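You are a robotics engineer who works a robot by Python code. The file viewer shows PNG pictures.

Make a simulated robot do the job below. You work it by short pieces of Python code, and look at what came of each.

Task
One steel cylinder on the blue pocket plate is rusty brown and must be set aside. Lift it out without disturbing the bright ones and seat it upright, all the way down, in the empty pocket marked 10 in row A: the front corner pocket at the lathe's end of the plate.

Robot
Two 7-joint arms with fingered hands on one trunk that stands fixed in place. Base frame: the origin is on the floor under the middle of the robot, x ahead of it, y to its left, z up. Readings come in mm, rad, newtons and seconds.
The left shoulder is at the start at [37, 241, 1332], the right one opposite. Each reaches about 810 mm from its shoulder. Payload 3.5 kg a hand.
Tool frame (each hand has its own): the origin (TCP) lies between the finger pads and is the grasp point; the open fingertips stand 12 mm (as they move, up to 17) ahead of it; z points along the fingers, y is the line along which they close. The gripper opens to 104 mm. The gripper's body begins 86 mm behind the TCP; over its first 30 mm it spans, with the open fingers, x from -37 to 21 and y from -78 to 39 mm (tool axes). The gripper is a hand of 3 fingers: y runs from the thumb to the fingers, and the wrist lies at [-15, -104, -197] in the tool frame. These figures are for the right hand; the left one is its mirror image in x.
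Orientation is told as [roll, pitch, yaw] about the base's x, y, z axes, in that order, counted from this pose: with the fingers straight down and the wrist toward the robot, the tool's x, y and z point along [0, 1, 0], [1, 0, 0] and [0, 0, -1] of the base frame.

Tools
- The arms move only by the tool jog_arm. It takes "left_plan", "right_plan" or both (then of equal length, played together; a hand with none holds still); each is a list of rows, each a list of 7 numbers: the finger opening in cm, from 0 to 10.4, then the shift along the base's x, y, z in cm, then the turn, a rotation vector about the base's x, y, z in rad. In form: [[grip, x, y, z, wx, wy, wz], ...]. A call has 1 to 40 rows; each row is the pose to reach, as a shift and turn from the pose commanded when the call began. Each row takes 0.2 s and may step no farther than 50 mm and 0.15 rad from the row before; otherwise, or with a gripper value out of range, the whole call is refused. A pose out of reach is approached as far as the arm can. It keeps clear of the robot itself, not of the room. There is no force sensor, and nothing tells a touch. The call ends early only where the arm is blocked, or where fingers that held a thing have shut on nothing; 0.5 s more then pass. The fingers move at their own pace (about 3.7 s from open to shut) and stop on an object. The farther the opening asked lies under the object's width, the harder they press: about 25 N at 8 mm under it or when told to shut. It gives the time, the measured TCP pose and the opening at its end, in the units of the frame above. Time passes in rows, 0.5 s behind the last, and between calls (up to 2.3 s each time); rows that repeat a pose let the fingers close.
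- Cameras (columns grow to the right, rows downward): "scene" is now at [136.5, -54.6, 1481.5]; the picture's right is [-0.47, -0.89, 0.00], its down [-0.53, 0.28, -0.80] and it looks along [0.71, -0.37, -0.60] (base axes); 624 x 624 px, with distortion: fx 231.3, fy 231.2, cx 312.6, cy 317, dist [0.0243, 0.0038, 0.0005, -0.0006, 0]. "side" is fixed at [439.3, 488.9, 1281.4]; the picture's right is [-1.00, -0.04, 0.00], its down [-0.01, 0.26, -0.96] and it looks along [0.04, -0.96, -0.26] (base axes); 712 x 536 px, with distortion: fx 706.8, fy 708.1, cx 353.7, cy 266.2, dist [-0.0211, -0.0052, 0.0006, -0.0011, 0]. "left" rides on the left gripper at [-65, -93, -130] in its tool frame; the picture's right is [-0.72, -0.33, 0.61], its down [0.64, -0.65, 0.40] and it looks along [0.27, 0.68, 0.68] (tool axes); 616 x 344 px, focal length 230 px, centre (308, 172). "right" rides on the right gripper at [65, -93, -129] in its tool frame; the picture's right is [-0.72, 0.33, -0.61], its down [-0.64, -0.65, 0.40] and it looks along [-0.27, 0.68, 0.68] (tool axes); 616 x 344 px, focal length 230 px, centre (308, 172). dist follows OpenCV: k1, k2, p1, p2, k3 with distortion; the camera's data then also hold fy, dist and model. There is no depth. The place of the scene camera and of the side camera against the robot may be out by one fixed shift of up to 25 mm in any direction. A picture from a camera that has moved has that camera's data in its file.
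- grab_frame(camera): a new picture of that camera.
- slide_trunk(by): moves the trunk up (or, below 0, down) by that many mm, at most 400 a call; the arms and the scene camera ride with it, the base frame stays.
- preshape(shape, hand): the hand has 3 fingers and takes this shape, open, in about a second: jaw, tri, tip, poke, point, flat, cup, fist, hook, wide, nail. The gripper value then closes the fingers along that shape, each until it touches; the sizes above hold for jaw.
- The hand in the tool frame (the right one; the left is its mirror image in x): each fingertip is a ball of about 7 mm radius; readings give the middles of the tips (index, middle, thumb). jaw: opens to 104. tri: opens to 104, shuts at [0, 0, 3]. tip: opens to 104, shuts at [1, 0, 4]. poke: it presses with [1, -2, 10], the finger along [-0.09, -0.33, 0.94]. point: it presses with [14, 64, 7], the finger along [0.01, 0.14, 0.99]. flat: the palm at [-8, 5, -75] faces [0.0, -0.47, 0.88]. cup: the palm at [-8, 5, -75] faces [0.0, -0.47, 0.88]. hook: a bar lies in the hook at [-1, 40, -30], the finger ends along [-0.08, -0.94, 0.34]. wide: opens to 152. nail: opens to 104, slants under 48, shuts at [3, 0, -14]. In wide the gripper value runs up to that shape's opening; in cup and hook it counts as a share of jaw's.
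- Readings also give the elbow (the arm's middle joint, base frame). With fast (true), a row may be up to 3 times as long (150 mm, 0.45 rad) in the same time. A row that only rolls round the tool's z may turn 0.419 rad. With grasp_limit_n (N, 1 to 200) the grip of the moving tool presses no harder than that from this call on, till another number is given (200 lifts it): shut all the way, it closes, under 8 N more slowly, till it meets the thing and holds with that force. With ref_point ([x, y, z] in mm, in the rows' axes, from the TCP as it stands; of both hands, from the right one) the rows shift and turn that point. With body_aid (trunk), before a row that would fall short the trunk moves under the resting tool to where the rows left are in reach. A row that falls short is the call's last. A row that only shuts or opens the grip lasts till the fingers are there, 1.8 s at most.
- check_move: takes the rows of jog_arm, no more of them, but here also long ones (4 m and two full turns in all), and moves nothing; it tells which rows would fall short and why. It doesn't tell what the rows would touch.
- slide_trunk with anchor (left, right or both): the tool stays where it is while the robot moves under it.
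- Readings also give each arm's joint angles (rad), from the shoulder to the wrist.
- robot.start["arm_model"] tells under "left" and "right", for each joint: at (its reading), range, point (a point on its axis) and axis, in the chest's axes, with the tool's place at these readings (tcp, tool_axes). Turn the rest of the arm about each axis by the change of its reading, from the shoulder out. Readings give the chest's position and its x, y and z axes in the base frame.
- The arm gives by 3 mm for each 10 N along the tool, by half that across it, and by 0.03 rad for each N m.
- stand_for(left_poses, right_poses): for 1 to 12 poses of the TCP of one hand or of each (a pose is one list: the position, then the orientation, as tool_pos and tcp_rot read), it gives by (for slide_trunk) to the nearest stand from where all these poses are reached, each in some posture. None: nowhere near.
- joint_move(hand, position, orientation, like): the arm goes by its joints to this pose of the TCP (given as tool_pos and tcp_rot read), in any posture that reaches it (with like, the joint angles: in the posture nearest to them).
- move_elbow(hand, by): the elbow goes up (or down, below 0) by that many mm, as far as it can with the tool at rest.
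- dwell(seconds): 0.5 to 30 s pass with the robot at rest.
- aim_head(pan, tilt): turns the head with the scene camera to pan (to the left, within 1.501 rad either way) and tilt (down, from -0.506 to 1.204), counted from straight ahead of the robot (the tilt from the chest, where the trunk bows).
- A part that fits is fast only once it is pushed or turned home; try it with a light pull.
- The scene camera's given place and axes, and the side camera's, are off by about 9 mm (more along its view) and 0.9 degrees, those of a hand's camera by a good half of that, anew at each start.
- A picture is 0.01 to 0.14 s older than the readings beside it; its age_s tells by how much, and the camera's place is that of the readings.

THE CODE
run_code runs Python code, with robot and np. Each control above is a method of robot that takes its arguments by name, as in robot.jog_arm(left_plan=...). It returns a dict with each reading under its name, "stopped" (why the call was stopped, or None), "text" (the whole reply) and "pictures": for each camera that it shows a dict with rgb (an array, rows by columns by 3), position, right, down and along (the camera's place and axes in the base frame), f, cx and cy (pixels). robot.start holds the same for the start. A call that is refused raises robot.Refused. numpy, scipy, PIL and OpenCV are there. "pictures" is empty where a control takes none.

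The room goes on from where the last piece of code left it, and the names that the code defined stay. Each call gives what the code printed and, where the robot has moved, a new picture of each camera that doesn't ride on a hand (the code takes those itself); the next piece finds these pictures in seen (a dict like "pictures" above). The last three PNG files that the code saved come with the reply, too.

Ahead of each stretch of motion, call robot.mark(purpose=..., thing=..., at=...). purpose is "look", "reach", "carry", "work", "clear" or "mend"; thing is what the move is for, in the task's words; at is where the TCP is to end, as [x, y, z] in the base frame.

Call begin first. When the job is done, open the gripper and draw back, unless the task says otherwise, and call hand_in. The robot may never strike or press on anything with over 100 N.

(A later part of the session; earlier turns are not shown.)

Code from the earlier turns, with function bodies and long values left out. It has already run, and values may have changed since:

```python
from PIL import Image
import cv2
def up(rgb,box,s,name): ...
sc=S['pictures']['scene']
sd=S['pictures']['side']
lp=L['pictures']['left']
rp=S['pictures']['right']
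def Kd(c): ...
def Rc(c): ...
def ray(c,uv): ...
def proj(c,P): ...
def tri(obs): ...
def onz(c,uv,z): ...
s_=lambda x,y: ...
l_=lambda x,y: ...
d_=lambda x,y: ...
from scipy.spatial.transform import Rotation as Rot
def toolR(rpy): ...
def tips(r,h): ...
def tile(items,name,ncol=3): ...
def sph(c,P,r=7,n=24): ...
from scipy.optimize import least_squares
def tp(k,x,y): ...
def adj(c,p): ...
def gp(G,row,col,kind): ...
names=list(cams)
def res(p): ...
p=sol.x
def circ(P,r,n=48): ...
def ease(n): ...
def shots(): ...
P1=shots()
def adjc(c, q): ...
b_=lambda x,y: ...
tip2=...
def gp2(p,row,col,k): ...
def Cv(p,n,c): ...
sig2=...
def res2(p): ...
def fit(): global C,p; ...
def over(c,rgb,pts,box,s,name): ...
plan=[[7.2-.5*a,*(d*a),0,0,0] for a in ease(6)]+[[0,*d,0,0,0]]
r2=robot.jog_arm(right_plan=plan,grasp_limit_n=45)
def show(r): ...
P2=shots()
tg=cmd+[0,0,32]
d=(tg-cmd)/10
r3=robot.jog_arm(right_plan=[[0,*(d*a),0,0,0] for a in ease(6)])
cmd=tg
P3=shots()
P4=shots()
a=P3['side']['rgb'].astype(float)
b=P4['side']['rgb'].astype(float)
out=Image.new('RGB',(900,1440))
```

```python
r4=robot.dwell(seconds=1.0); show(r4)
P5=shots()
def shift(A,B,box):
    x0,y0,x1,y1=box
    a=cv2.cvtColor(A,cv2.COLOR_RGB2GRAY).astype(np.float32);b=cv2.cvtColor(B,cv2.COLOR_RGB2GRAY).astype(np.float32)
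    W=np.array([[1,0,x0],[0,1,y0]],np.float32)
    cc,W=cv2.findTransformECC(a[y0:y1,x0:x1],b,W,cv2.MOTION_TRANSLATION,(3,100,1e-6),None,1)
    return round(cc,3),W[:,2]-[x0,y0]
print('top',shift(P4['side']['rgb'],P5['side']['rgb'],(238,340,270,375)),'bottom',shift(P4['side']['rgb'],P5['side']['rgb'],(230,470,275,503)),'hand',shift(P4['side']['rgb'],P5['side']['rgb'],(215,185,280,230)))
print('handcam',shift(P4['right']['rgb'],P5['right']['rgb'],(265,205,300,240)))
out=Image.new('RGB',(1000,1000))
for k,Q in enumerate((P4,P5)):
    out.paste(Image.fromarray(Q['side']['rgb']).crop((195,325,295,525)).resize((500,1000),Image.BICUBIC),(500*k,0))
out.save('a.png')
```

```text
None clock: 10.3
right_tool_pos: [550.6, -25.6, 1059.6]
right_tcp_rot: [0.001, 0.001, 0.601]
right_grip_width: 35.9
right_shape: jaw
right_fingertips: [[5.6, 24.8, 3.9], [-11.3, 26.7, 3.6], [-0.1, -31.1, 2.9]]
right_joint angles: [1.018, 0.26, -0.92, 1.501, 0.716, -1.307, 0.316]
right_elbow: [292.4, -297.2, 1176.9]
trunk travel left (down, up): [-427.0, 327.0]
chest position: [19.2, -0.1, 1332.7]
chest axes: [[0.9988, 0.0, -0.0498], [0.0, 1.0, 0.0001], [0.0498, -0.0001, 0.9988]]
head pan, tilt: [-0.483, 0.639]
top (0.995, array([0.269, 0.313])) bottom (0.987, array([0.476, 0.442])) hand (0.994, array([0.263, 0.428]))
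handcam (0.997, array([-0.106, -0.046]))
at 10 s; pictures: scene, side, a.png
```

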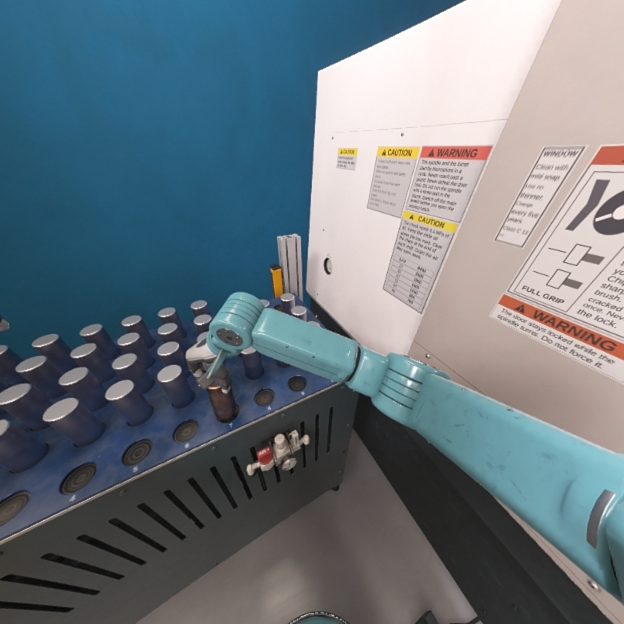

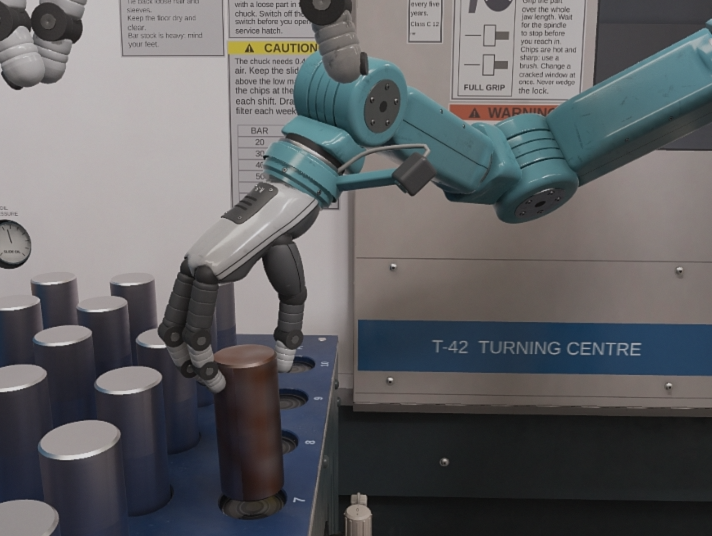

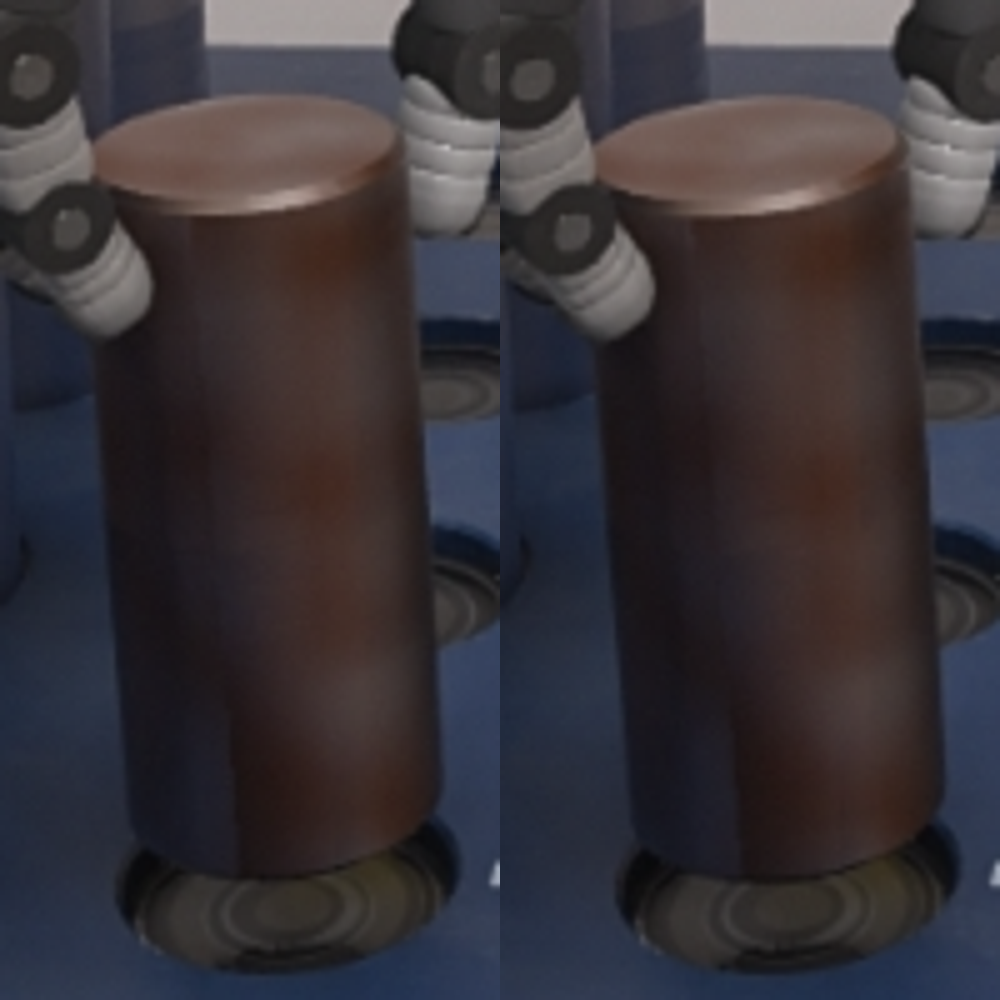

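```python
from scipy.ndimage import map_coordinates, gaussian_filter
def cyl_curves(c,q,Rr=25.,Ln=108.,ch=2.):
    top=q[:3]; ax=np.array([q[3],q[4],1.]);ax/=np.linalg.norm(ax)
    o=np.array(c['position'])-top; o-=ax*(o@ax); D=np.linalg.norm(o); u=o/D; v=np.cross(ax,u); a0=np.arccos(Rr/D)
    ring=lambda t,r,z: top+z*ax+r*(np.cos(t)[:,None]*u+np.sin(t)[:,None]*v)
    zs=np.linspace(-6,-Ln+10,24)[:,None]
    return {'far':ring(np.linspace(a0+.5,2*np.pi-a0-.5,24),Rr-ch,0),'near':ring(np.linspace(-.6,.6,12),Rr,-ch),
      's1':ring(np.array([a0]),Rr,0)+zs*ax,'s2':ring(np.array([-a0]),Rr,0)+zs*ax,'bot':ring(np.linspace(-a0+.15,a0-.15,20),Rr,-Ln+ch)}
def edges(img,uv,rng):
    t=np.gradient(uv,axis=0);t/=np.linalg.norm(t,axis=1)[:,None];n=np.c_[-t[:,1],t[:,0]]
    s=np.arange(-rng,rng+.01,.1); G=0
    prof=np.zeros((len(uv),len(s),3))
    for dt in(-1,0,1):
        X=uv[:,None]+s[None,:,None]*n[:,None]+dt*t[:,None]
        for k in range(3): prof[...,k]+=map_coordinates(img[...,k],[X[...,1],X[...,0]],order=3,mode='nearest',prefilter=False)/3
    G=np.linalg.norm(np.gradient(prof,.1,axis=1),axis=2); k=G.argmax(1)
    ok=(k>0)&(k<len(s)-1)&(G.max(1)>2)&(uv[:,0]>2)&(uv[:,1]>2)&(uv[:,0]<img.shape[1]-3)&(uv[:,1]<img.shape[0]-3)
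    return uv+s[k][:,None]*n,n,ok
def efit(model,q,vs,rngs=(4,3,2,1.5,1.5),prior=None):
    q=np.array(q,float)
    for rng in rngs:
        M=[]
        for c,keys in vs:
            cv=model(c,q); img=np.asarray(c['rgb'],float)
            M.append({k:edges(img,proj(c,cv[k]),rng) for k in keys})
        def f(q):
            r=[]
            for (c,keys),m in zip(vs,M):
                cv=model(c,q)
                for k in keys:
                    e,n,ok=m[k]; r.append((((proj(c,cv[k])-e)*n).sum(1))[ok])
            if prior: r.append(prior(q))
            return np.concatenate(r)
        s=least_squares(f,q,loss='cauchy',f_scale=.4,x_scale='jac'); q=s.x
    return q,np.median(np.abs(s.fun))
def CC(Q): return {n:Cv(p,n,Q[n]) for n in Q}
def draw(model,q,vs,name,half=(90,70,45,25)):
    items=[]
    for (c,keys),hf in zip(vs,half):
        cv=model(c,q); m=np.vstack([proj(c,cv[k]) for k in keys]); items.append((c,(m.min(0)+m.max(0))/2,hf,max(1,700//(2*hf)),m))
    tile(items,name,ncol=2)
c2=CC(P2);c5=CC(P5)
k4=['far','near','s1','s2'];k5=k4+['bot']
v2=[(c2['side'],k4),(c2['right'],k4),(c2['left'],k4)]
m6=lambda c,q:cyl_curves(c,q,Rr=q[5])
q2,e=efit(m6,[551,-26.7,1045,0,0,25],v2);print(q2,e)
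RR=q2[5]
m7=lambda c,q:cyl_curves(c,q,Rr=RR,Ln=q[5])
v5=[(c5['side'],k5),(c5['right'],k5),(c5['left'],k5)]
q5,e=efit(m7,[552,-30,1066,.03,-.07,108],v5);print(q5,e)
draw(m6,q2,v2,'a.png');draw(m7,q5,v5,'b.png')
```

```text
[ 550.269  -25.658 1047.057    0.002    0.003   24.889] 0.23351722367021965
[ 552.573  -29.186 1067.123    0.043   -0.041  110.963] 0.3032033132887842
at 10 s; pictures: a.png, b.png
```

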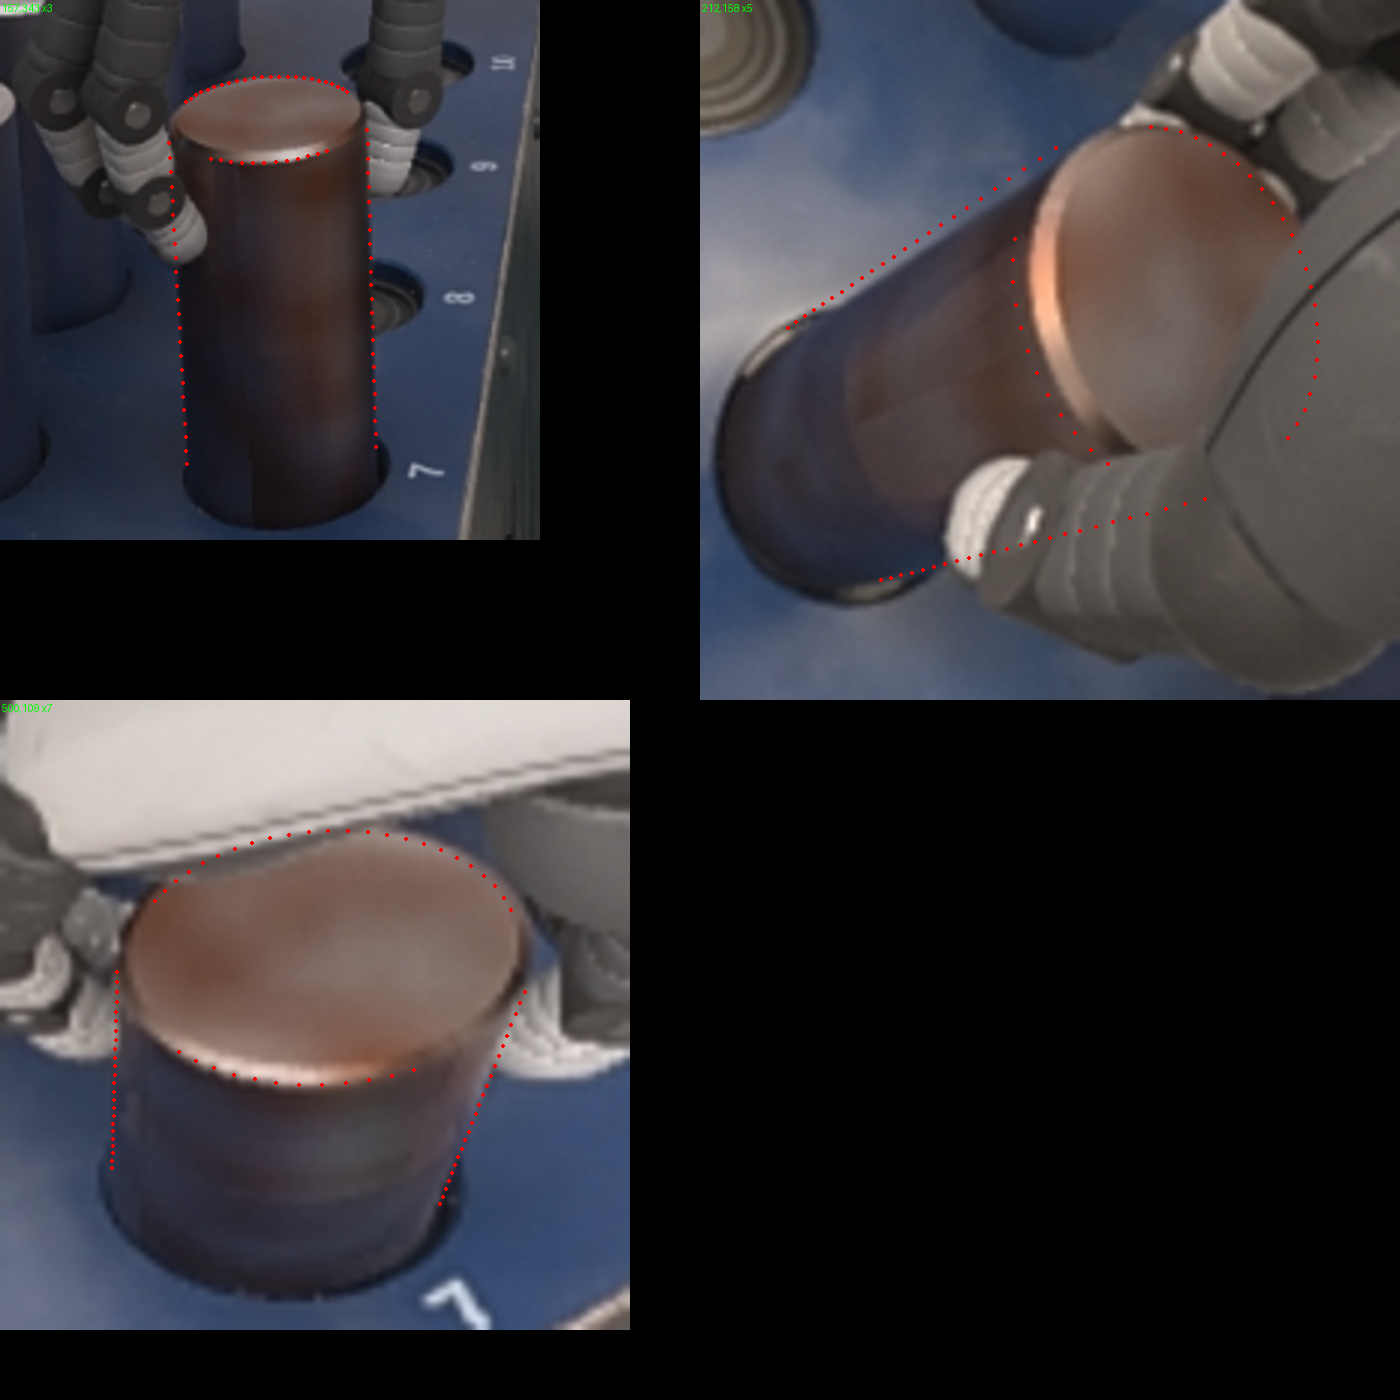

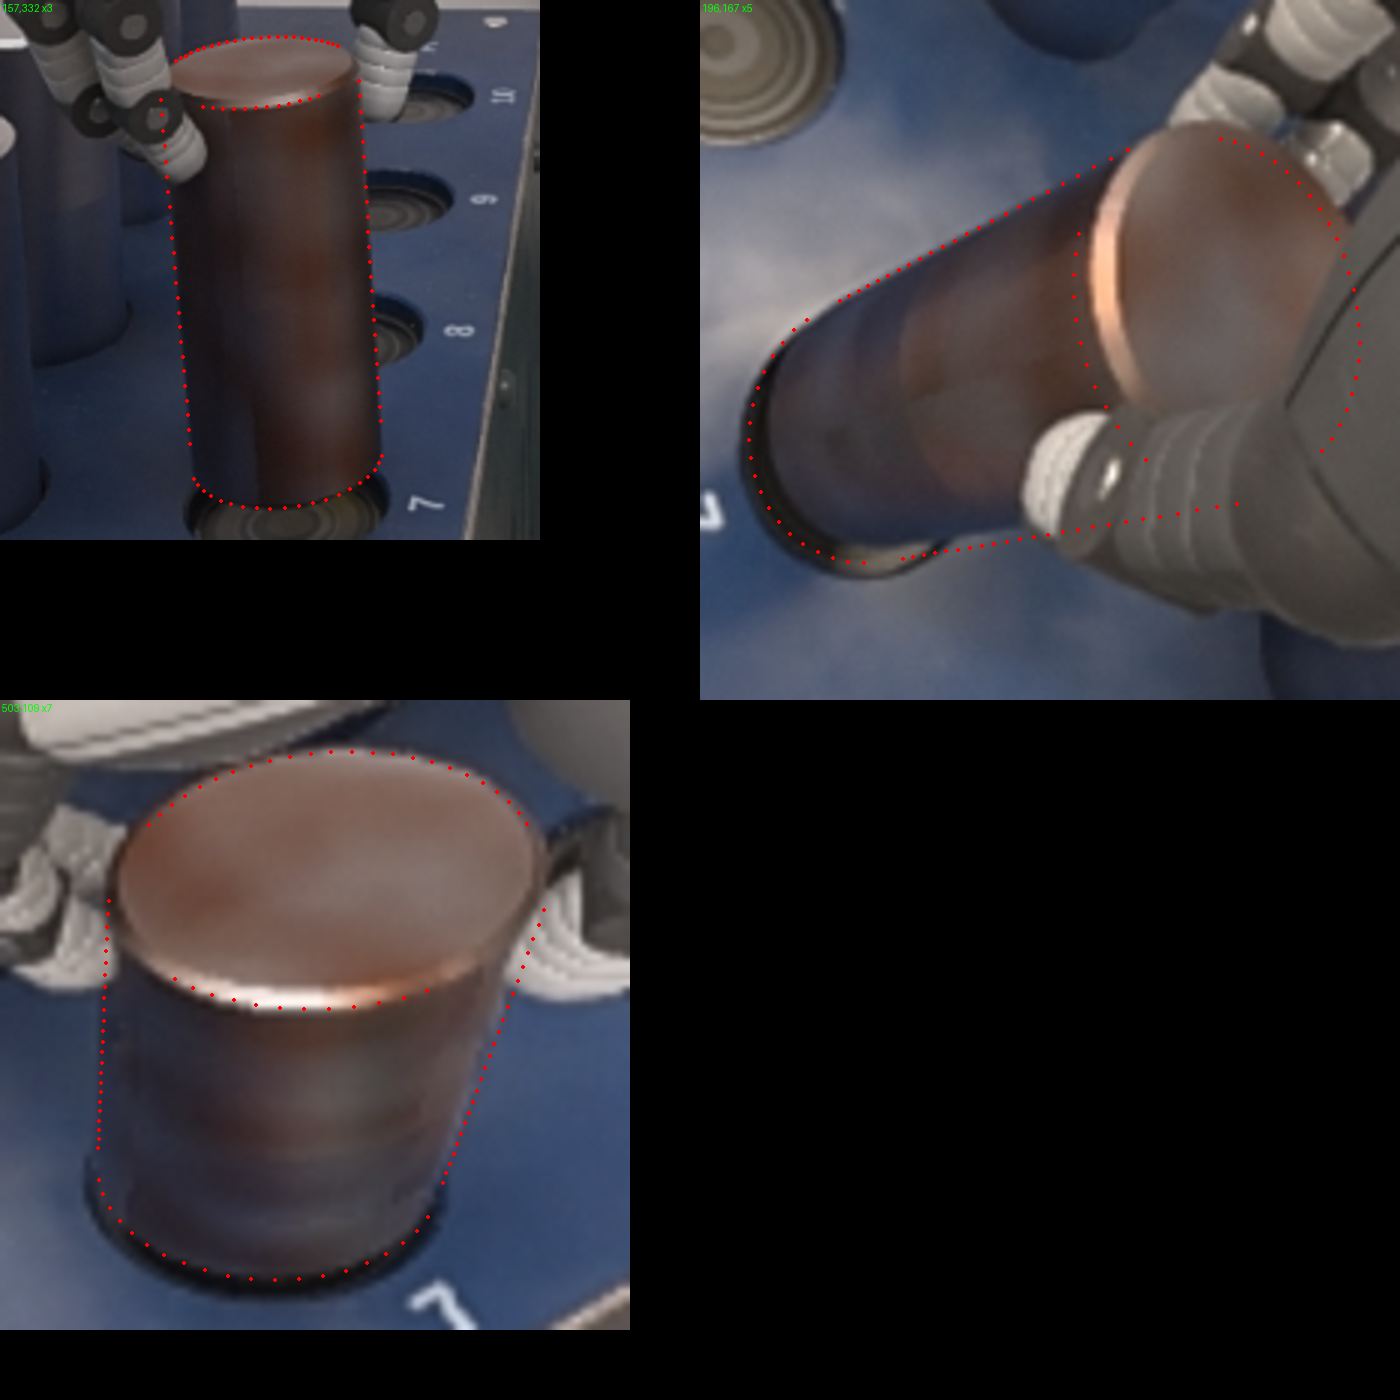

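```python
def fproj(c,P):
    Q=(P-c['position'])@Rc(c).T; x=Q[:,0]/Q[:,2];y=Q[:,1]/Q[:,2]; k=c.get('dist',np.zeros(5)); r2=x*x+y*y; s=1+k[0]*r2+k[1]*r2*r2
    return np.c_[c['f']*(x*s+2*k[2]*x*y+k[3]*(r2+2*x*x))+c['cx'],c.get('fy',c['f'])*(y*s+k[2]*(r2+2*y*y)+2*k[3]*x*y)+c['cy']]
proj=lambda c,P:fproj(c,np.atleast_2d(np.array(P,float)))
VW=[('scene',sc),('side',sd),('left',lp),('right',rp),('right',P1['right']),('left',P1['left']),('right',P2['right']),('right',P5['right']),('left',P5['left']),('side',P5['side'])]
vname={'scene':0,'side':1,'left':2,'right':3,'right1':4}
cyls=[(0,7)]+[(r,c) for r in range(1,5) for c in range(3,11) if not(r==4 and c>7)]
NV=len(VW)
# B: grid7, cams24, R,ch,Rp, intr(2x2), views, cyl offsets
B=np.r_[p[:31],24.6,2,26.2,np.zeros(4),np.zeros(6*NV),np.zeros(2*len(cyls))];B[6]+=1.5
iv=38;ic=iv+6*NV;B[ic:ic+2]=[1.3,.3]
def Cam(B,n,c,k=None):
    c=Cv(B,n,c)
    if n in('left','right'):
        j=34+2*(n=='right'); c['f']=c['f']*(1+B[j]); c['dist']=np.array([B[j+1],0,0,0,0])
        if k is not None: c=adj(c,B[iv+6*k:iv+6*k+6])
    return c
tt=np.linspace(0,2*np.pi,32,endpoint=False)
def feat(B,c,f):
    if f[0]=='p': return circ(gp(B,0,f[1],'p'),B[33],32)
    top=gp(B,*cyls[f[1]],'t')+np.r_[B[ic+2*f[1]:ic+2*f[1]+2],0]
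    a=np.arctan2(*(c['position']-top)[1::-1])
    t1=a+np.linspace(-.9,.9,12);t2=a+np.pi+np.linspace(-1.1,1.1,14)
    return np.vstack([top+np.c_[B[31]*np.cos(t1),B[31]*np.sin(t1),-B[32]+0*t1],top+(B[31]-B[32])*np.c_[np.cos(t2),np.sin(t2),0*t2]])
def collect(B,rng):
    O=[]
    for k,(n,c0) in enumerate(VW):
        c=Cam(B,n,c0,k);img=np.asarray(c0['rgb'],float)
        for f in [('p',i) for i in range(3,11)]+[('t',i) for i in range(len(cyls))]:
            if f==('t',0) and k>=7: continue
            P=feat(B,c,f)
            if ((P-c['position'])@c['along']).min()<30: continue
            uv=proj(c,P)
            if f[0]=='p': e,nn,ok=edges(img,uv,rng)
            else:
                a=edges(img,uv[:12],rng);b=edges(img,uv[12:],rng); e,nn,ok=[np.concatenate([x,y]) for x,y in zip(a,b)]
            if ok.mean()<.6: continue
            dd=((e-uv)*nn).sum(1);A=np.c_[nn,np.ones(len(nn))]
            s=least_squares(lambda x:(A@x-dd)[ok],np.zeros(3),loss='cauchy',f_scale=.3)
            inl=ok&(np.abs(A@s.x-dd)<.5)
            if inl.mean()>(.6 if f[0]=='p' else .75): O.append((k,f,e,nn,inl))
    return O
def resB(B):
    Cs=[Cam(B,n,c,k) for k,(n,c) in enumerate(VW)];r=[]
    for k,f,e,nn,ok in O: r.append(((proj(Cs[k],feat(B,Cs[k],f))-e)*nn).sum(1)[ok]/.7)
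    for n,P,uv in tip2: r.append((proj(Cs[vname[n]],P)[0]-uv)/3)
    for i,n in enumerate(names): r.append(B[7+6*i:13+6*i]/sig2[n])
    r+=[B[34:38]/[.02,.01,.02,.01],B[iv:ic]/np.tile([.4,.4,.4,.002,.002,.002],NV),B[ic:]/.7]
    return np.concatenate(r)
import time;t0=time.time()
for rng in(2.5,1.6):
    O=collect(B,rng); s=least_squares(resB,B,loss='soft_l1',x_scale='jac',max_nfev=8);B=s.x
    print(len(O),np.bincount([o[0] for o in O]),B[:7],B[31:38],np.median(np.abs(s.fun))*.7,time.time()-t0)
print(B[7:31].reshape(4,6));print(B[iv:ic].reshape(-1,6));print(B[ic:ic+2],np.std(B[ic:]),gp(B,0,10,'p'))
```

```text
155 [32 12 19 10 12 23 11  9 21  6] [549.29  -26.598 942.85   92.402  93.338  -0.002 104.081] [25.535  2.061 26.323 -0.    -0.002  0.005 -0.001] 0.12325474922080665 19.064788103103638
166 [32 11 20 12 14 25 11 12 23  6] [549.423 -26.68  943.369  92.233  93.213  -0.001 103.618] [25.487  2.124 26.259 -0.001  0.     0.009 -0.   ] 0.12054227882551288 36.92361879348755
[[ -5.968 -15.748  28.657  -0.004  -0.002  -0.001]
 [-13.608   6.152  20.392   0.006   0.01   -0.003]
 [  8.74   -1.454  15.506  -0.007   0.011   0.002]
 [  8.093  -0.832   7.51    0.005   0.003  -0.002]]
[[ 0.     0.     0.     0.     0.    -0.   ]
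 [ 0.     0.     0.     0.     0.     0.   ]
 [-0.09  -0.169  0.263  0.     0.002 -0.   ]
 [ 0.176  0.04   0.215  0.002  0.     0.001]
 [-0.001 -0.001  0.119 -0.001 -0.001 -0.   ]
 [ 0.194  0.002 -0.941 -0.001 -0.     0.   ]
 [ 0.396  0.14  -0.4   -0.    -0.    -0.   ]
 [-0.795 -0.344 -0.003  0.    -0.    -0.   ]
 [-0.081  0.13   0.127  0.001 -0.    -0.   ]
 [ 0.    -0.     0.    -0.     0.    -0.   ]]
[1.399 0.165] 0.4507555758395956 [ 549.244 -306.319  943.369]
at 10 s; pictures: none, as the robot has not moved
```

```python
v2=[(Cam(B,'side',P2['side']),k4),(Cam(B,'right',P2['right'],6),k4),(Cam(B,'left',P2['left'],5),k4)]
q2,e=efit(m6,[551,-26.7,1047,0,0,25],v2,rngs=(3,2,1.5));print(q2,e)
RR=q2[5]
v5=[(Cam(B,'side',P5['side']),k5),(Cam(B,'right',P5['right'],7),k5),(Cam(B,'left',P5['left'],8),k5)]
for init in([553,-29,1067,.04,-.04,110],[553,-29,1068,.04,-.07,110]):
    q5,e=efit(m7,init,v5,rngs=(3,2,1.5,1.5));print(q5,e,q5[:3]-q5[5]*np.r_[q5[3:5],1]/np.linalg.norm(np.r_[q5[3:5],1]))
draw(m6,q2,v2,'a.png');draw(m7,q5,v5,'b.png')
```

```text
[ 550.782  -26.913 1046.681    0.001    0.005   25.008] 0.22357674167160357
[ 552.715  -29.237 1067.412    0.039   -0.041  111.228] 0.2054307534258717 [548.38  -24.736 956.359]
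[ 552.713  -29.214 1067.417    0.039   -0.04   111.178] 0.20454599520318306 [548.374 -24.738 956.414]
at 10 s; pictures: a.png, b.png
```

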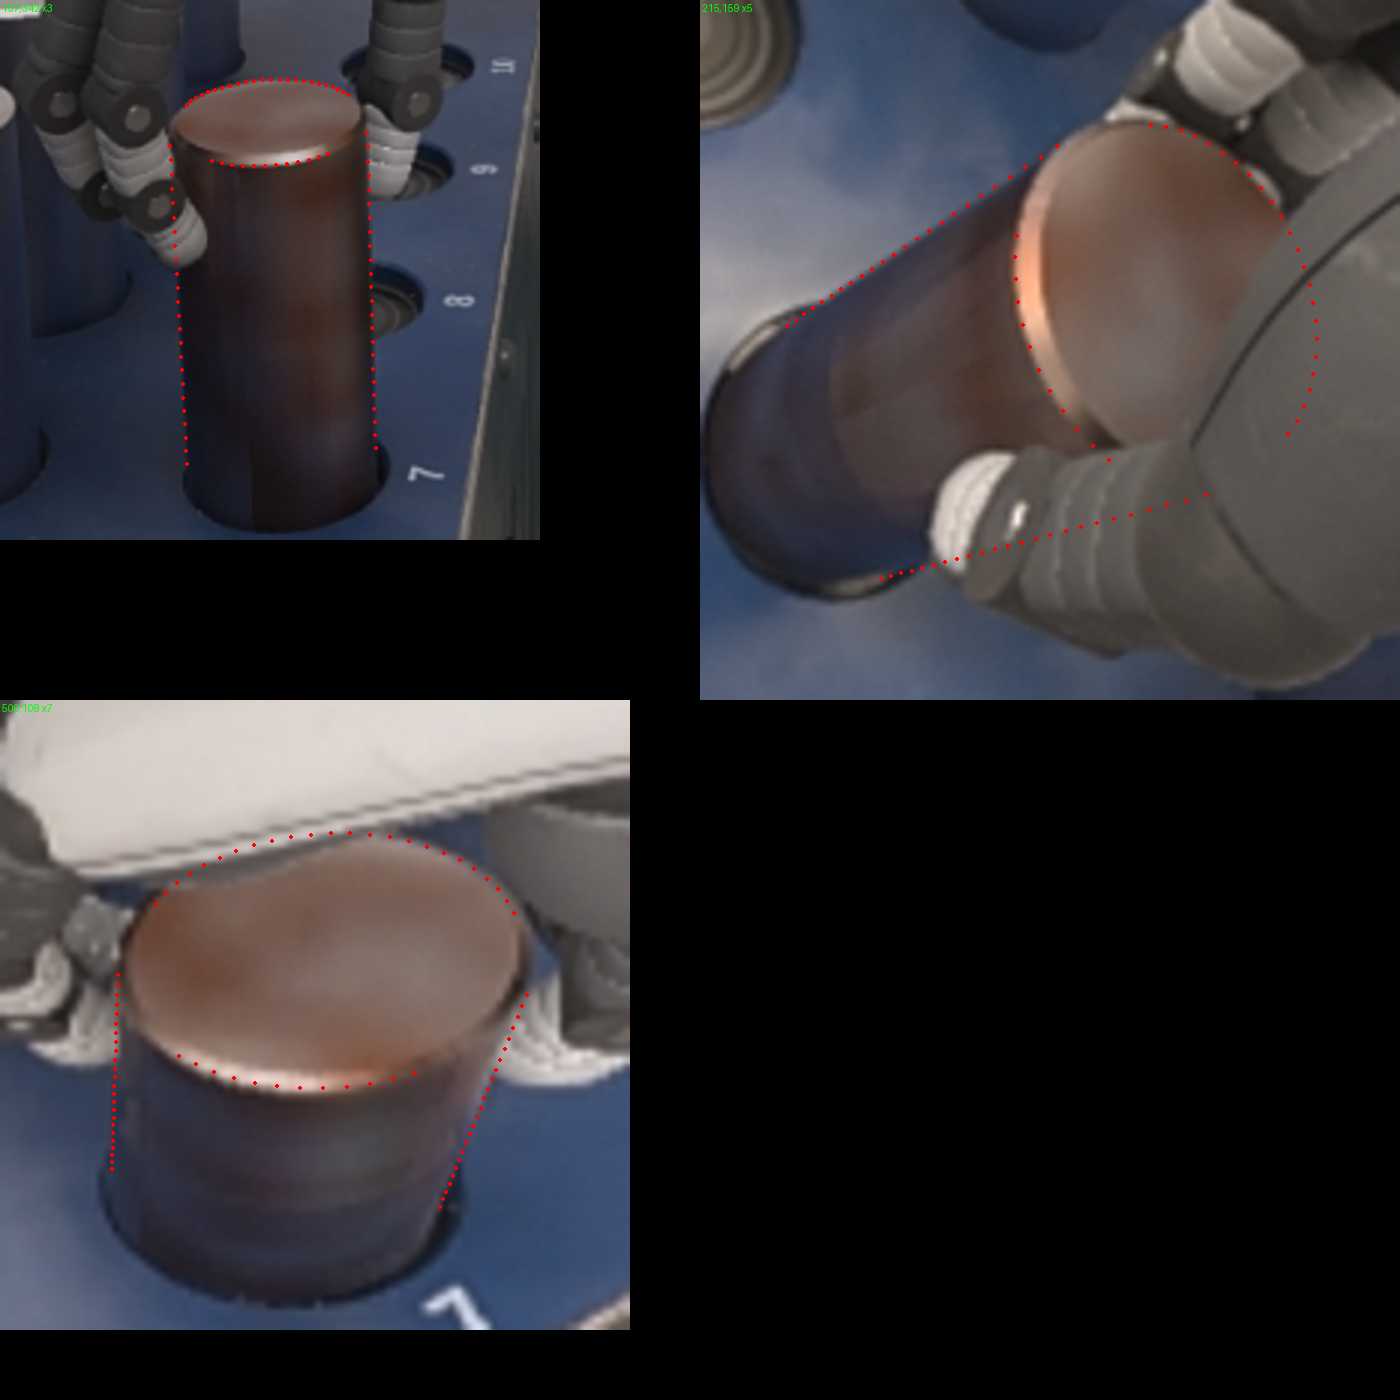

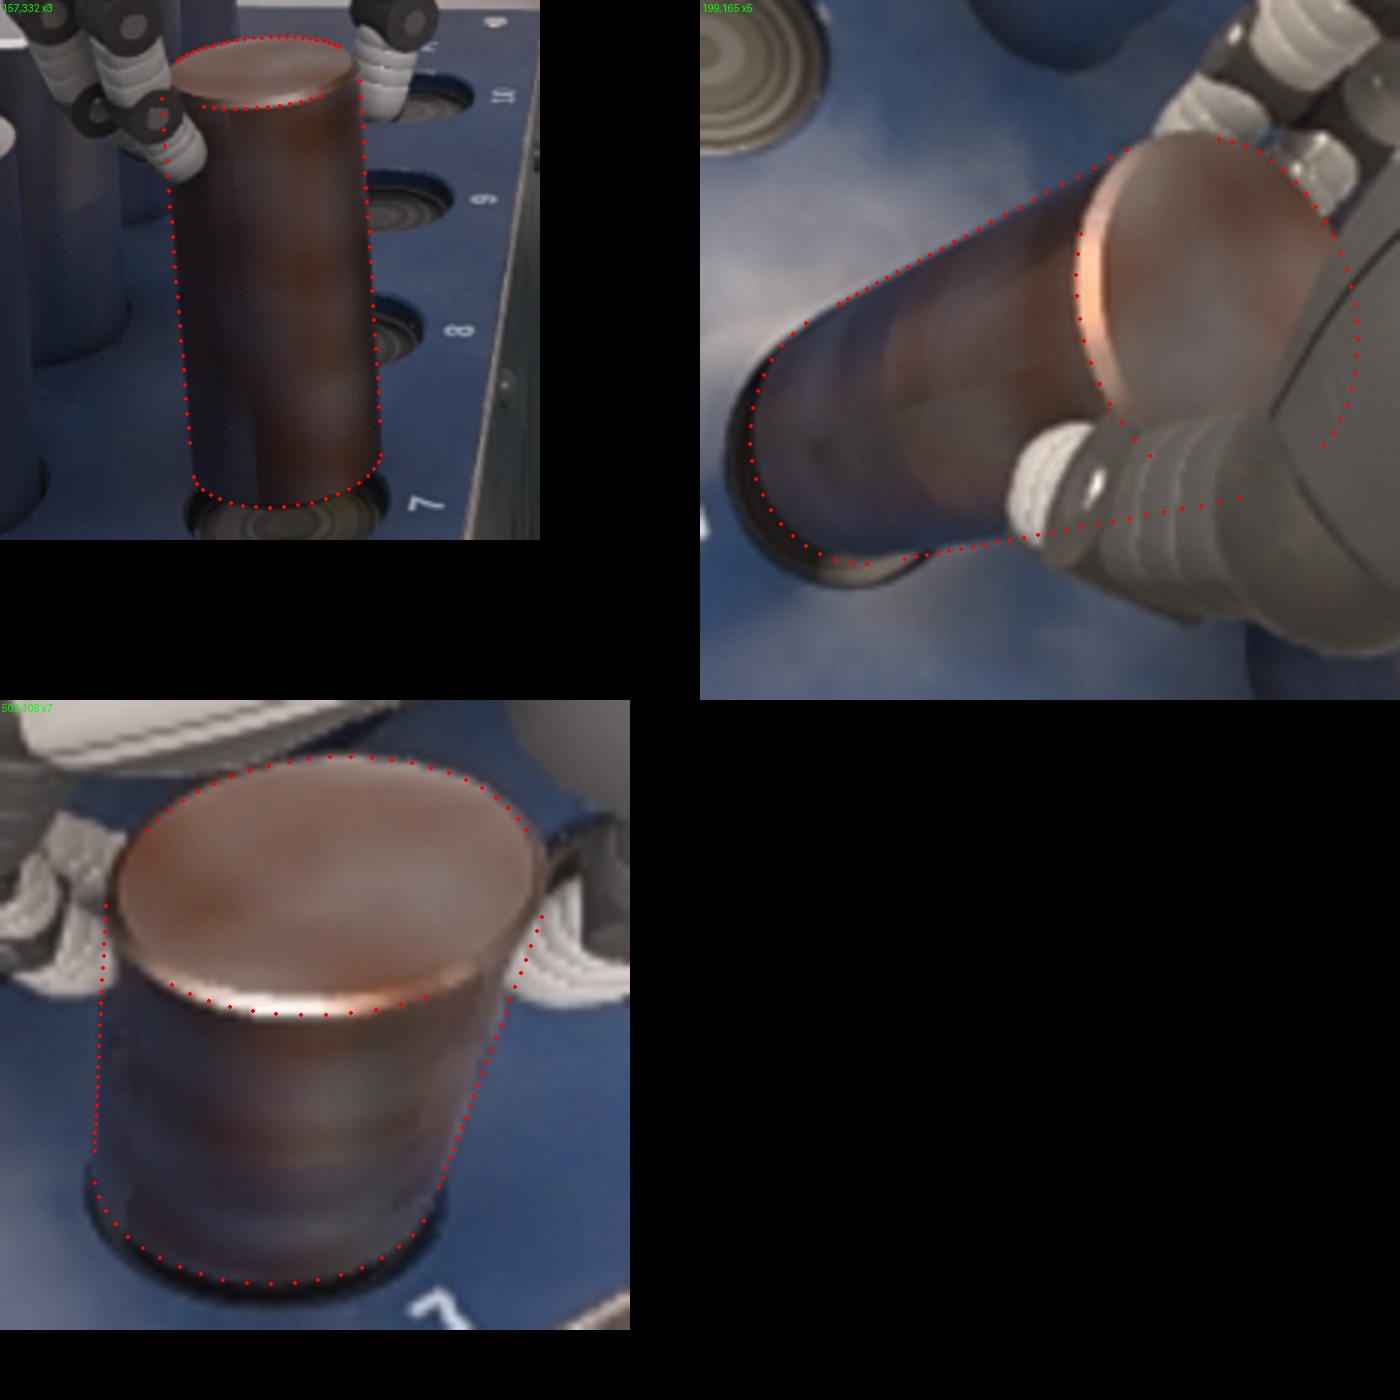

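```python
A10=gp(B,0,10,'p')
ax=np.r_[q5[3],q5[4]-.003,1];ax/=np.linalg.norm(ax); bot=q5[:3]-q5[5]*np.r_[q5[3:5],1]/np.linalg.norm(np.r_[q5[3:5],1])
w=np.cross(ax,[0,0,1]); tcp=np.array(r4['right_tool_pos'])
want=A10+[0,0,7]; newtcp=want+Rot.from_rotvec(w).apply(tcp-bot); d=(newtcp-tcp)/10
print(w,newtcp,d)
robot.mark(purpose='carry',thing='rusty brown steel cylinder',at=newtcp.tolist())
plan=[[0,d[0]*a,d[1]*a,d[2]*a**4,*(w*a)] for a in ease(18)]
r6=robot.jog_arm(right_plan=plan); show(r6)
P6=shots()
up(P6['right']['rgb'],(0,0,616,344),2,'a.png');up(P6['side']['rgb'],(220,220,360,400),6,'b.png')
```

```text
[-0.043 -0.039  0.   ] [ 547.443 -302.718 1053.503] [ -0.316 -27.712  -0.61 ]
None clock: 14.3
right_tool_pos: [546.6, -303.5, 1053.1]
right_tcp_rot: [-0.056, -0.007, 0.604]
right_grip_width: 36.0
right_shape: jaw
right_fingertips: [[7.0, 25.4, 3.7], [-11.3, 26.7, 3.6], [-0.1, -31.1, 2.9]]
right_joint angles: [0.838, 0.874, -0.682, 1.588, 1.152, -1.14, -0.187]
right_elbow: [201.1, -459.6, 1200.5]
right joints allow a turn about the tool's z of: [1.745, -1.396]
trunk travel left (down, up): [-427.0, 327.0]
chest position: [18.1, -0.9, 1333.5]
chest axes: [[0.9988, 0.0, -0.0493], [0.0, 1.0, 0.0006], [0.0493, -0.0006, 0.9988]]
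head pan, tilt: [-0.483, 0.639]
at 14 s; pictures: scene, side, a.png, b.png
```

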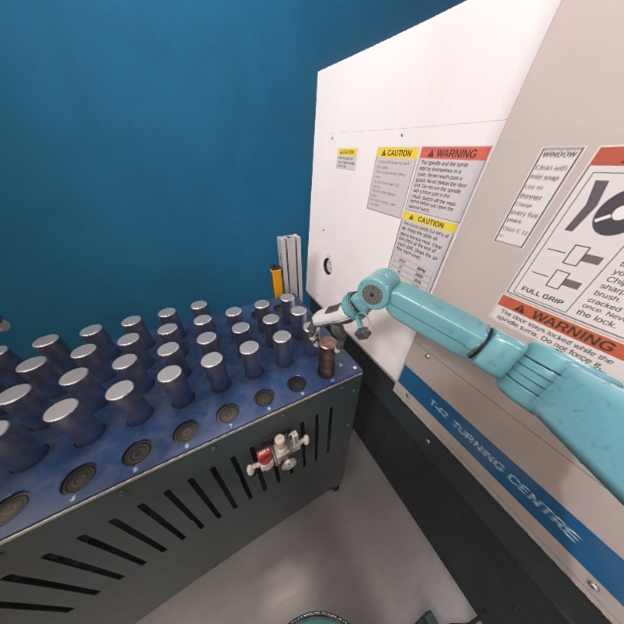

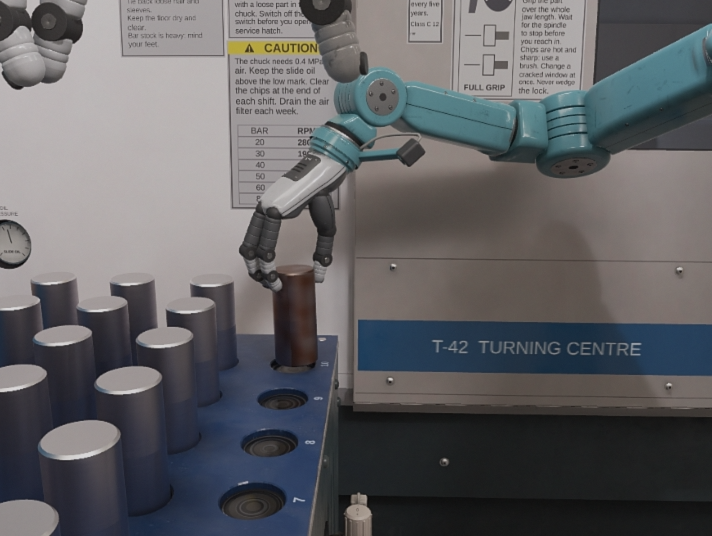

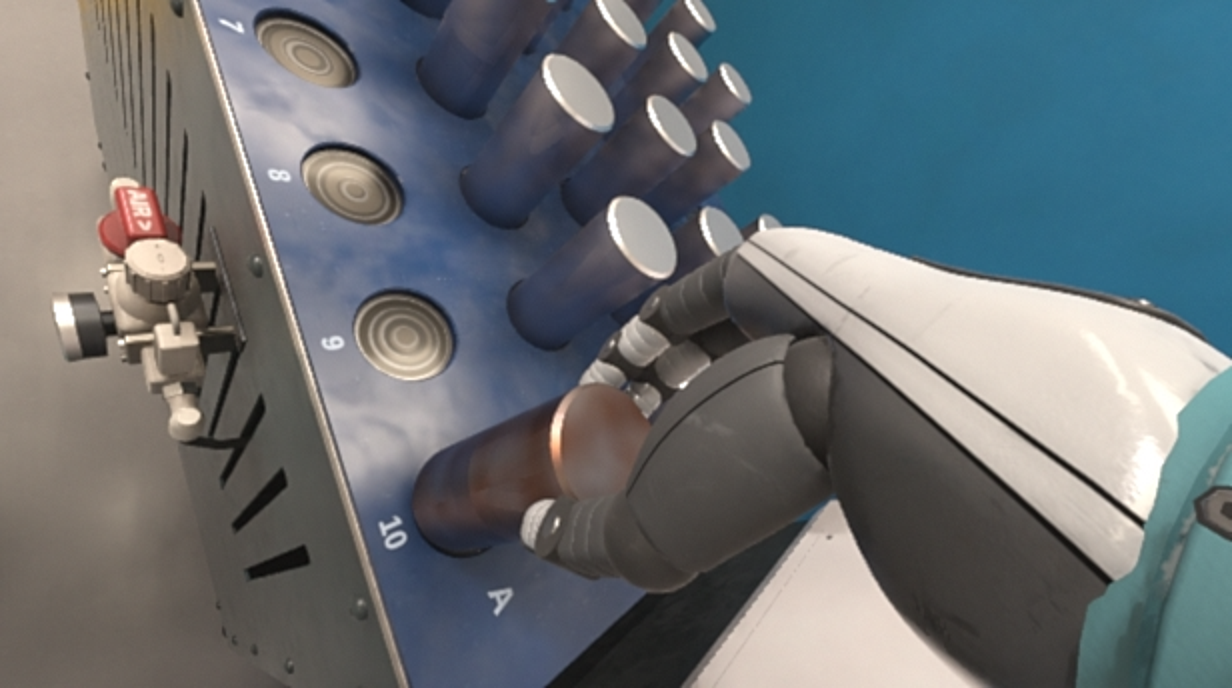

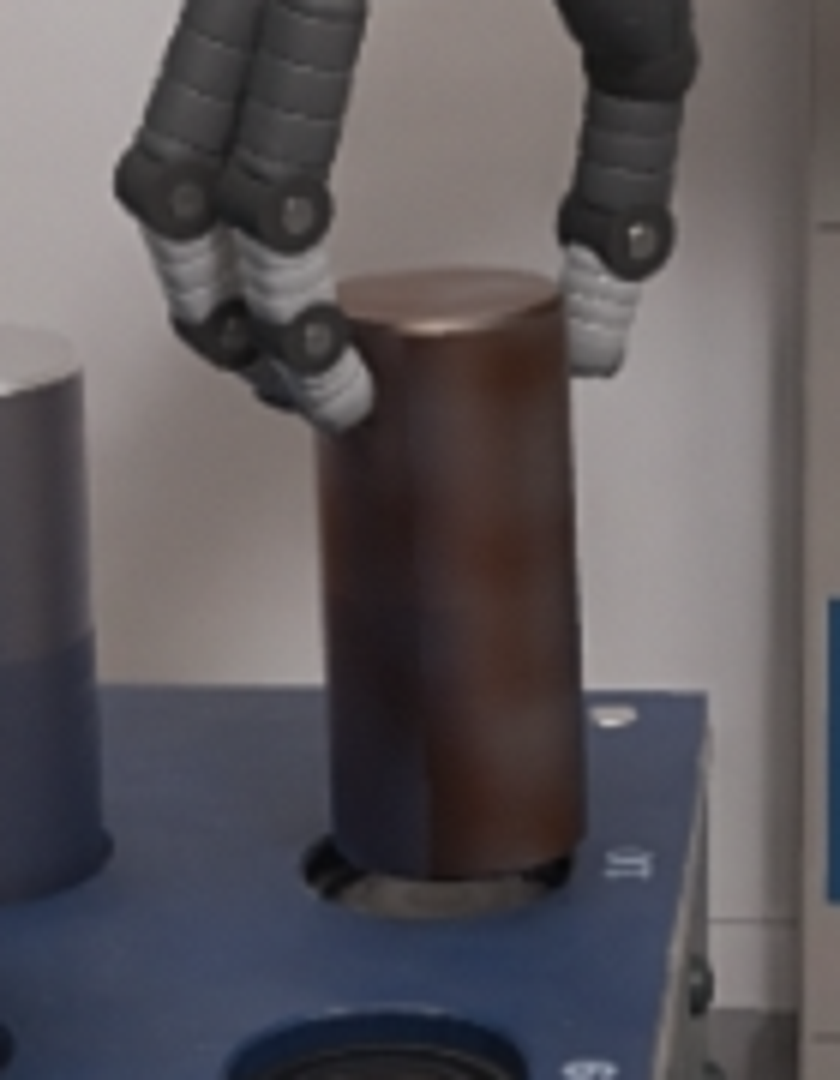

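```python
def add_view(n,c):
    global B,NV,ic
    VW.append((n,c)); B=np.r_[B[:ic],np.zeros(6),B[ic:]]; NV+=1; ic+=6; return NV-1
k6=add_view('right',P6['right']); add_view('side',P6['side']); k6l=add_view('left',P6['left']); add_view('scene',P6['scene'])
O=[o for o in collect(B,1.8) if not(o[0]>=k6 and o[1]==('p',10))]; s=least_squares(resB,B,loss='soft_l1',x_scale='jac',max_nfev=6);B=s.x
print(np.bincount([o[0] for o in O]),B[:7],B[31:38],B[iv+6*k6:iv+6*k6+6]);A10=gp(B,0,10,'p');print(A10)
# pocket 10 on its own, from the start pictures
mp=lambda c,q:{'r':circ([q[0],q[1],B[2]],q[2],40)}
print('A10 direct',efit(mp,[*A10[:2],26.3],[(Cam(B,'side',sd),['r']),(Cam(B,'right',rp,3),['r']),(Cam(B,'scene',sc),['r'])],rngs=(1.5,1.2)))
v6=[(Cam(B,'side',P6['side']),k5),(Cam(B,'right',P6['right'],k6),k5),(Cam(B,'scene',P6['scene']),['s1','s2','far'])]
def bottom(q): a=np.r_[q[3:5],1]; return q[:3]-q[5]*a/np.linalg.norm(a)
for init in([547,-307,1061,.015,-.01,111],[548,-306,1061,.02,.01,111]):
    q6,e=efit(m7,init,v6,rngs=(3,2,1.5,1.5));print(q6,e,bottom(q6),bottom(q6)-A10)
draw(m7,q6,v6,'a.png',half=(58,70,25))
```

```text
[32 11 18 13 13 23 12 12 22  6 10 12 24 33] [549.352 -26.59  943.379  92.193  93.171  -0.001 103.798] [25.489  1.982 26.32  -0.    -0.001  0.008  0.001] [ 0.171  0.219 -1.308  0.001  0.002  0.001]
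[ 549.202 -306.103  943.379]
A10 direct (array([ 549.244, -306.026,   26.451]), np.float64(0.20680630164628727))
[ 548.106 -307.397 1060.149    0.037   -0.028  111.079] 0.2983548839989397 [ 544.003 -304.268  949.19 ] [-5.199  1.834  5.811]
[ 548.115 -307.396 1060.145    0.037   -0.028  111.029] 0.3018498823471385 [ 543.98  -304.274  949.238] [-5.221  1.829  5.859]
at 14 s; pictures: a.png
```

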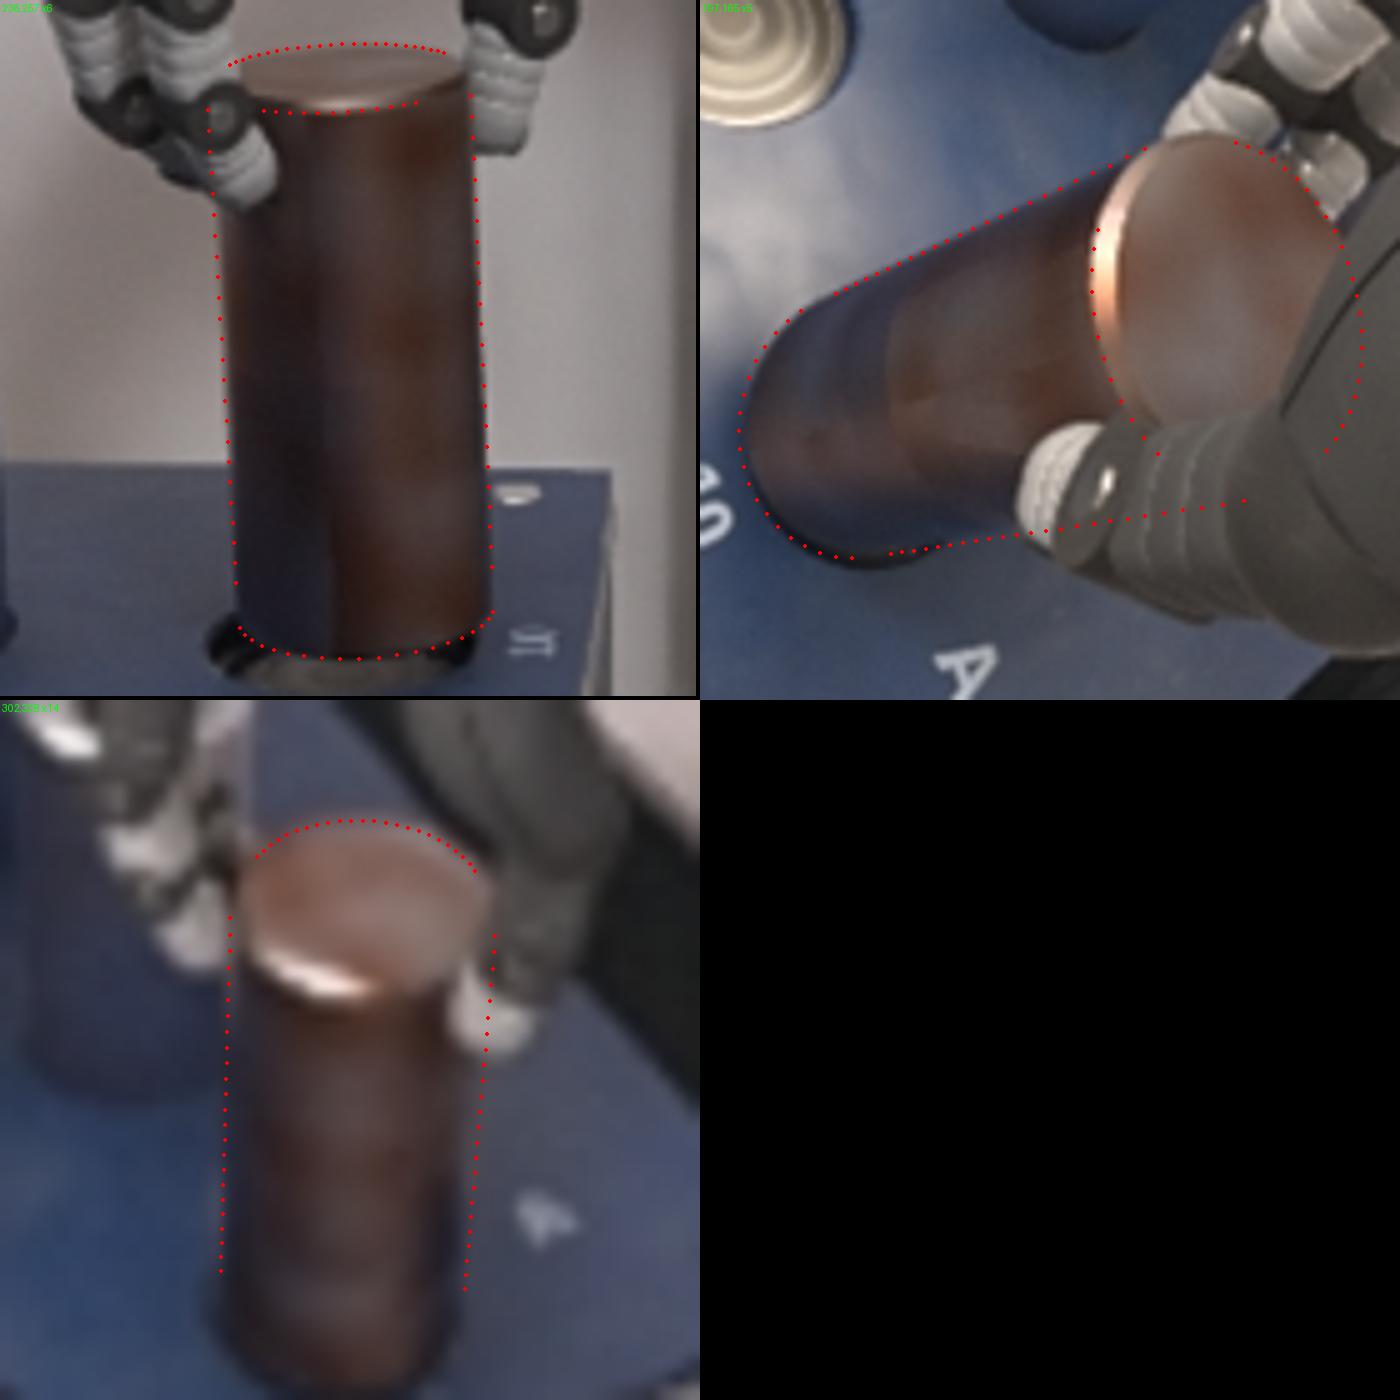

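```python
d=np.array([5.0,-1.8,-2.8]); tcp=np.array(r6['right_tool_pos'])
robot.mark(purpose='carry',thing='rusty brown steel cylinder',at=(tcp+d).tolist())
r7=robot.jog_arm(right_plan=[[0,*(d/10*a),0,0,0] for a in ease(3)]); show(r7)
P7=shots()
def locate(n,c0,skip=(('p',10),('t',0))):
    # refine one hand picture's pose on the fixed rims
    global VW
    keep=VW; VW=[(n,c0)]; Bt=B.copy(); Bt[iv:iv+6]=0
    Oo=[o for o in collect(Bt,2.2) if o[1] not in skip]; VW=keep
    c=Cam(B,n,c0)
    def f(x):
        cc=adj(c,x); return np.concatenate([((proj(cc,feat(B,cc,ft))-e)*nn).sum(1)[ok]/.7 for k,ft,e,nn,ok in Oo]+[x/[.7,.7,.7,.003,.003,.003]])
    x=least_squares(f,np.zeros(6),loss='soft_l1',x_scale='jac').x; print('cam',len(Oo),x); return adj(c,x)
def measure(Q,init,keys=k5,name='a.png'):
    v=[(Cam(B,'side',Q['side']),keys),(locate('right',Q['right']),keys),(Cam(B,'scene',Q['scene']),['s1','s2','far'])]
    q,e=efit(m7,init,v,rngs=(3,2,1.5,1.5),prior=lambda q:np.array([(q[5]-111)*.5]));print(q,e,'foot-A10',bottom(q)-A10)
    draw(m7,q,v,name,half=(64,70,25)); return q
q7=measure(P7,q6+np.r_[d,0,0,0])
```

```text
None clock: 15.2
right_tool_pos: [549.8, -305.6, 1050.0]
right_tcp_rot: [-0.056, -0.004, 0.604]
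right_grip_width: 36.0
right_shape: jaw
right_fingertips: [[7.0, 25.4, 3.7], [-11.3, 26.7, 3.6], [-0.1, -31.1, 2.9]]
right_joint angles: [0.852, 0.857, -0.688, 1.55, 1.154, -1.136, -0.209]
right_elbow: [204.8, -456.2, 1202.3]
right joints allow a turn about the tool's z of: [2.967, -1.222]
trunk travel left (down, up): [-427.0, 327.0]
chest position: [18.2, -1.0, 1333.4]
chest axes: [[0.9988, 0.0, -0.0494], [0.0, 1.0, 0.0006], [0.0494, -0.0006, 0.9988]]
head pan, tilt: [-0.483, 0.639]
cam 7 [-0.243 -0.256 -0.637  0.003  0.002 -0.   ]
[ 553.71  -309.215 1058.214    0.019   -0.019  110.965] 0.30094760007999144 foot-A10 [ 2.353 -1.046  3.911]
at 15 s; pictures: scene, side, a.png
```

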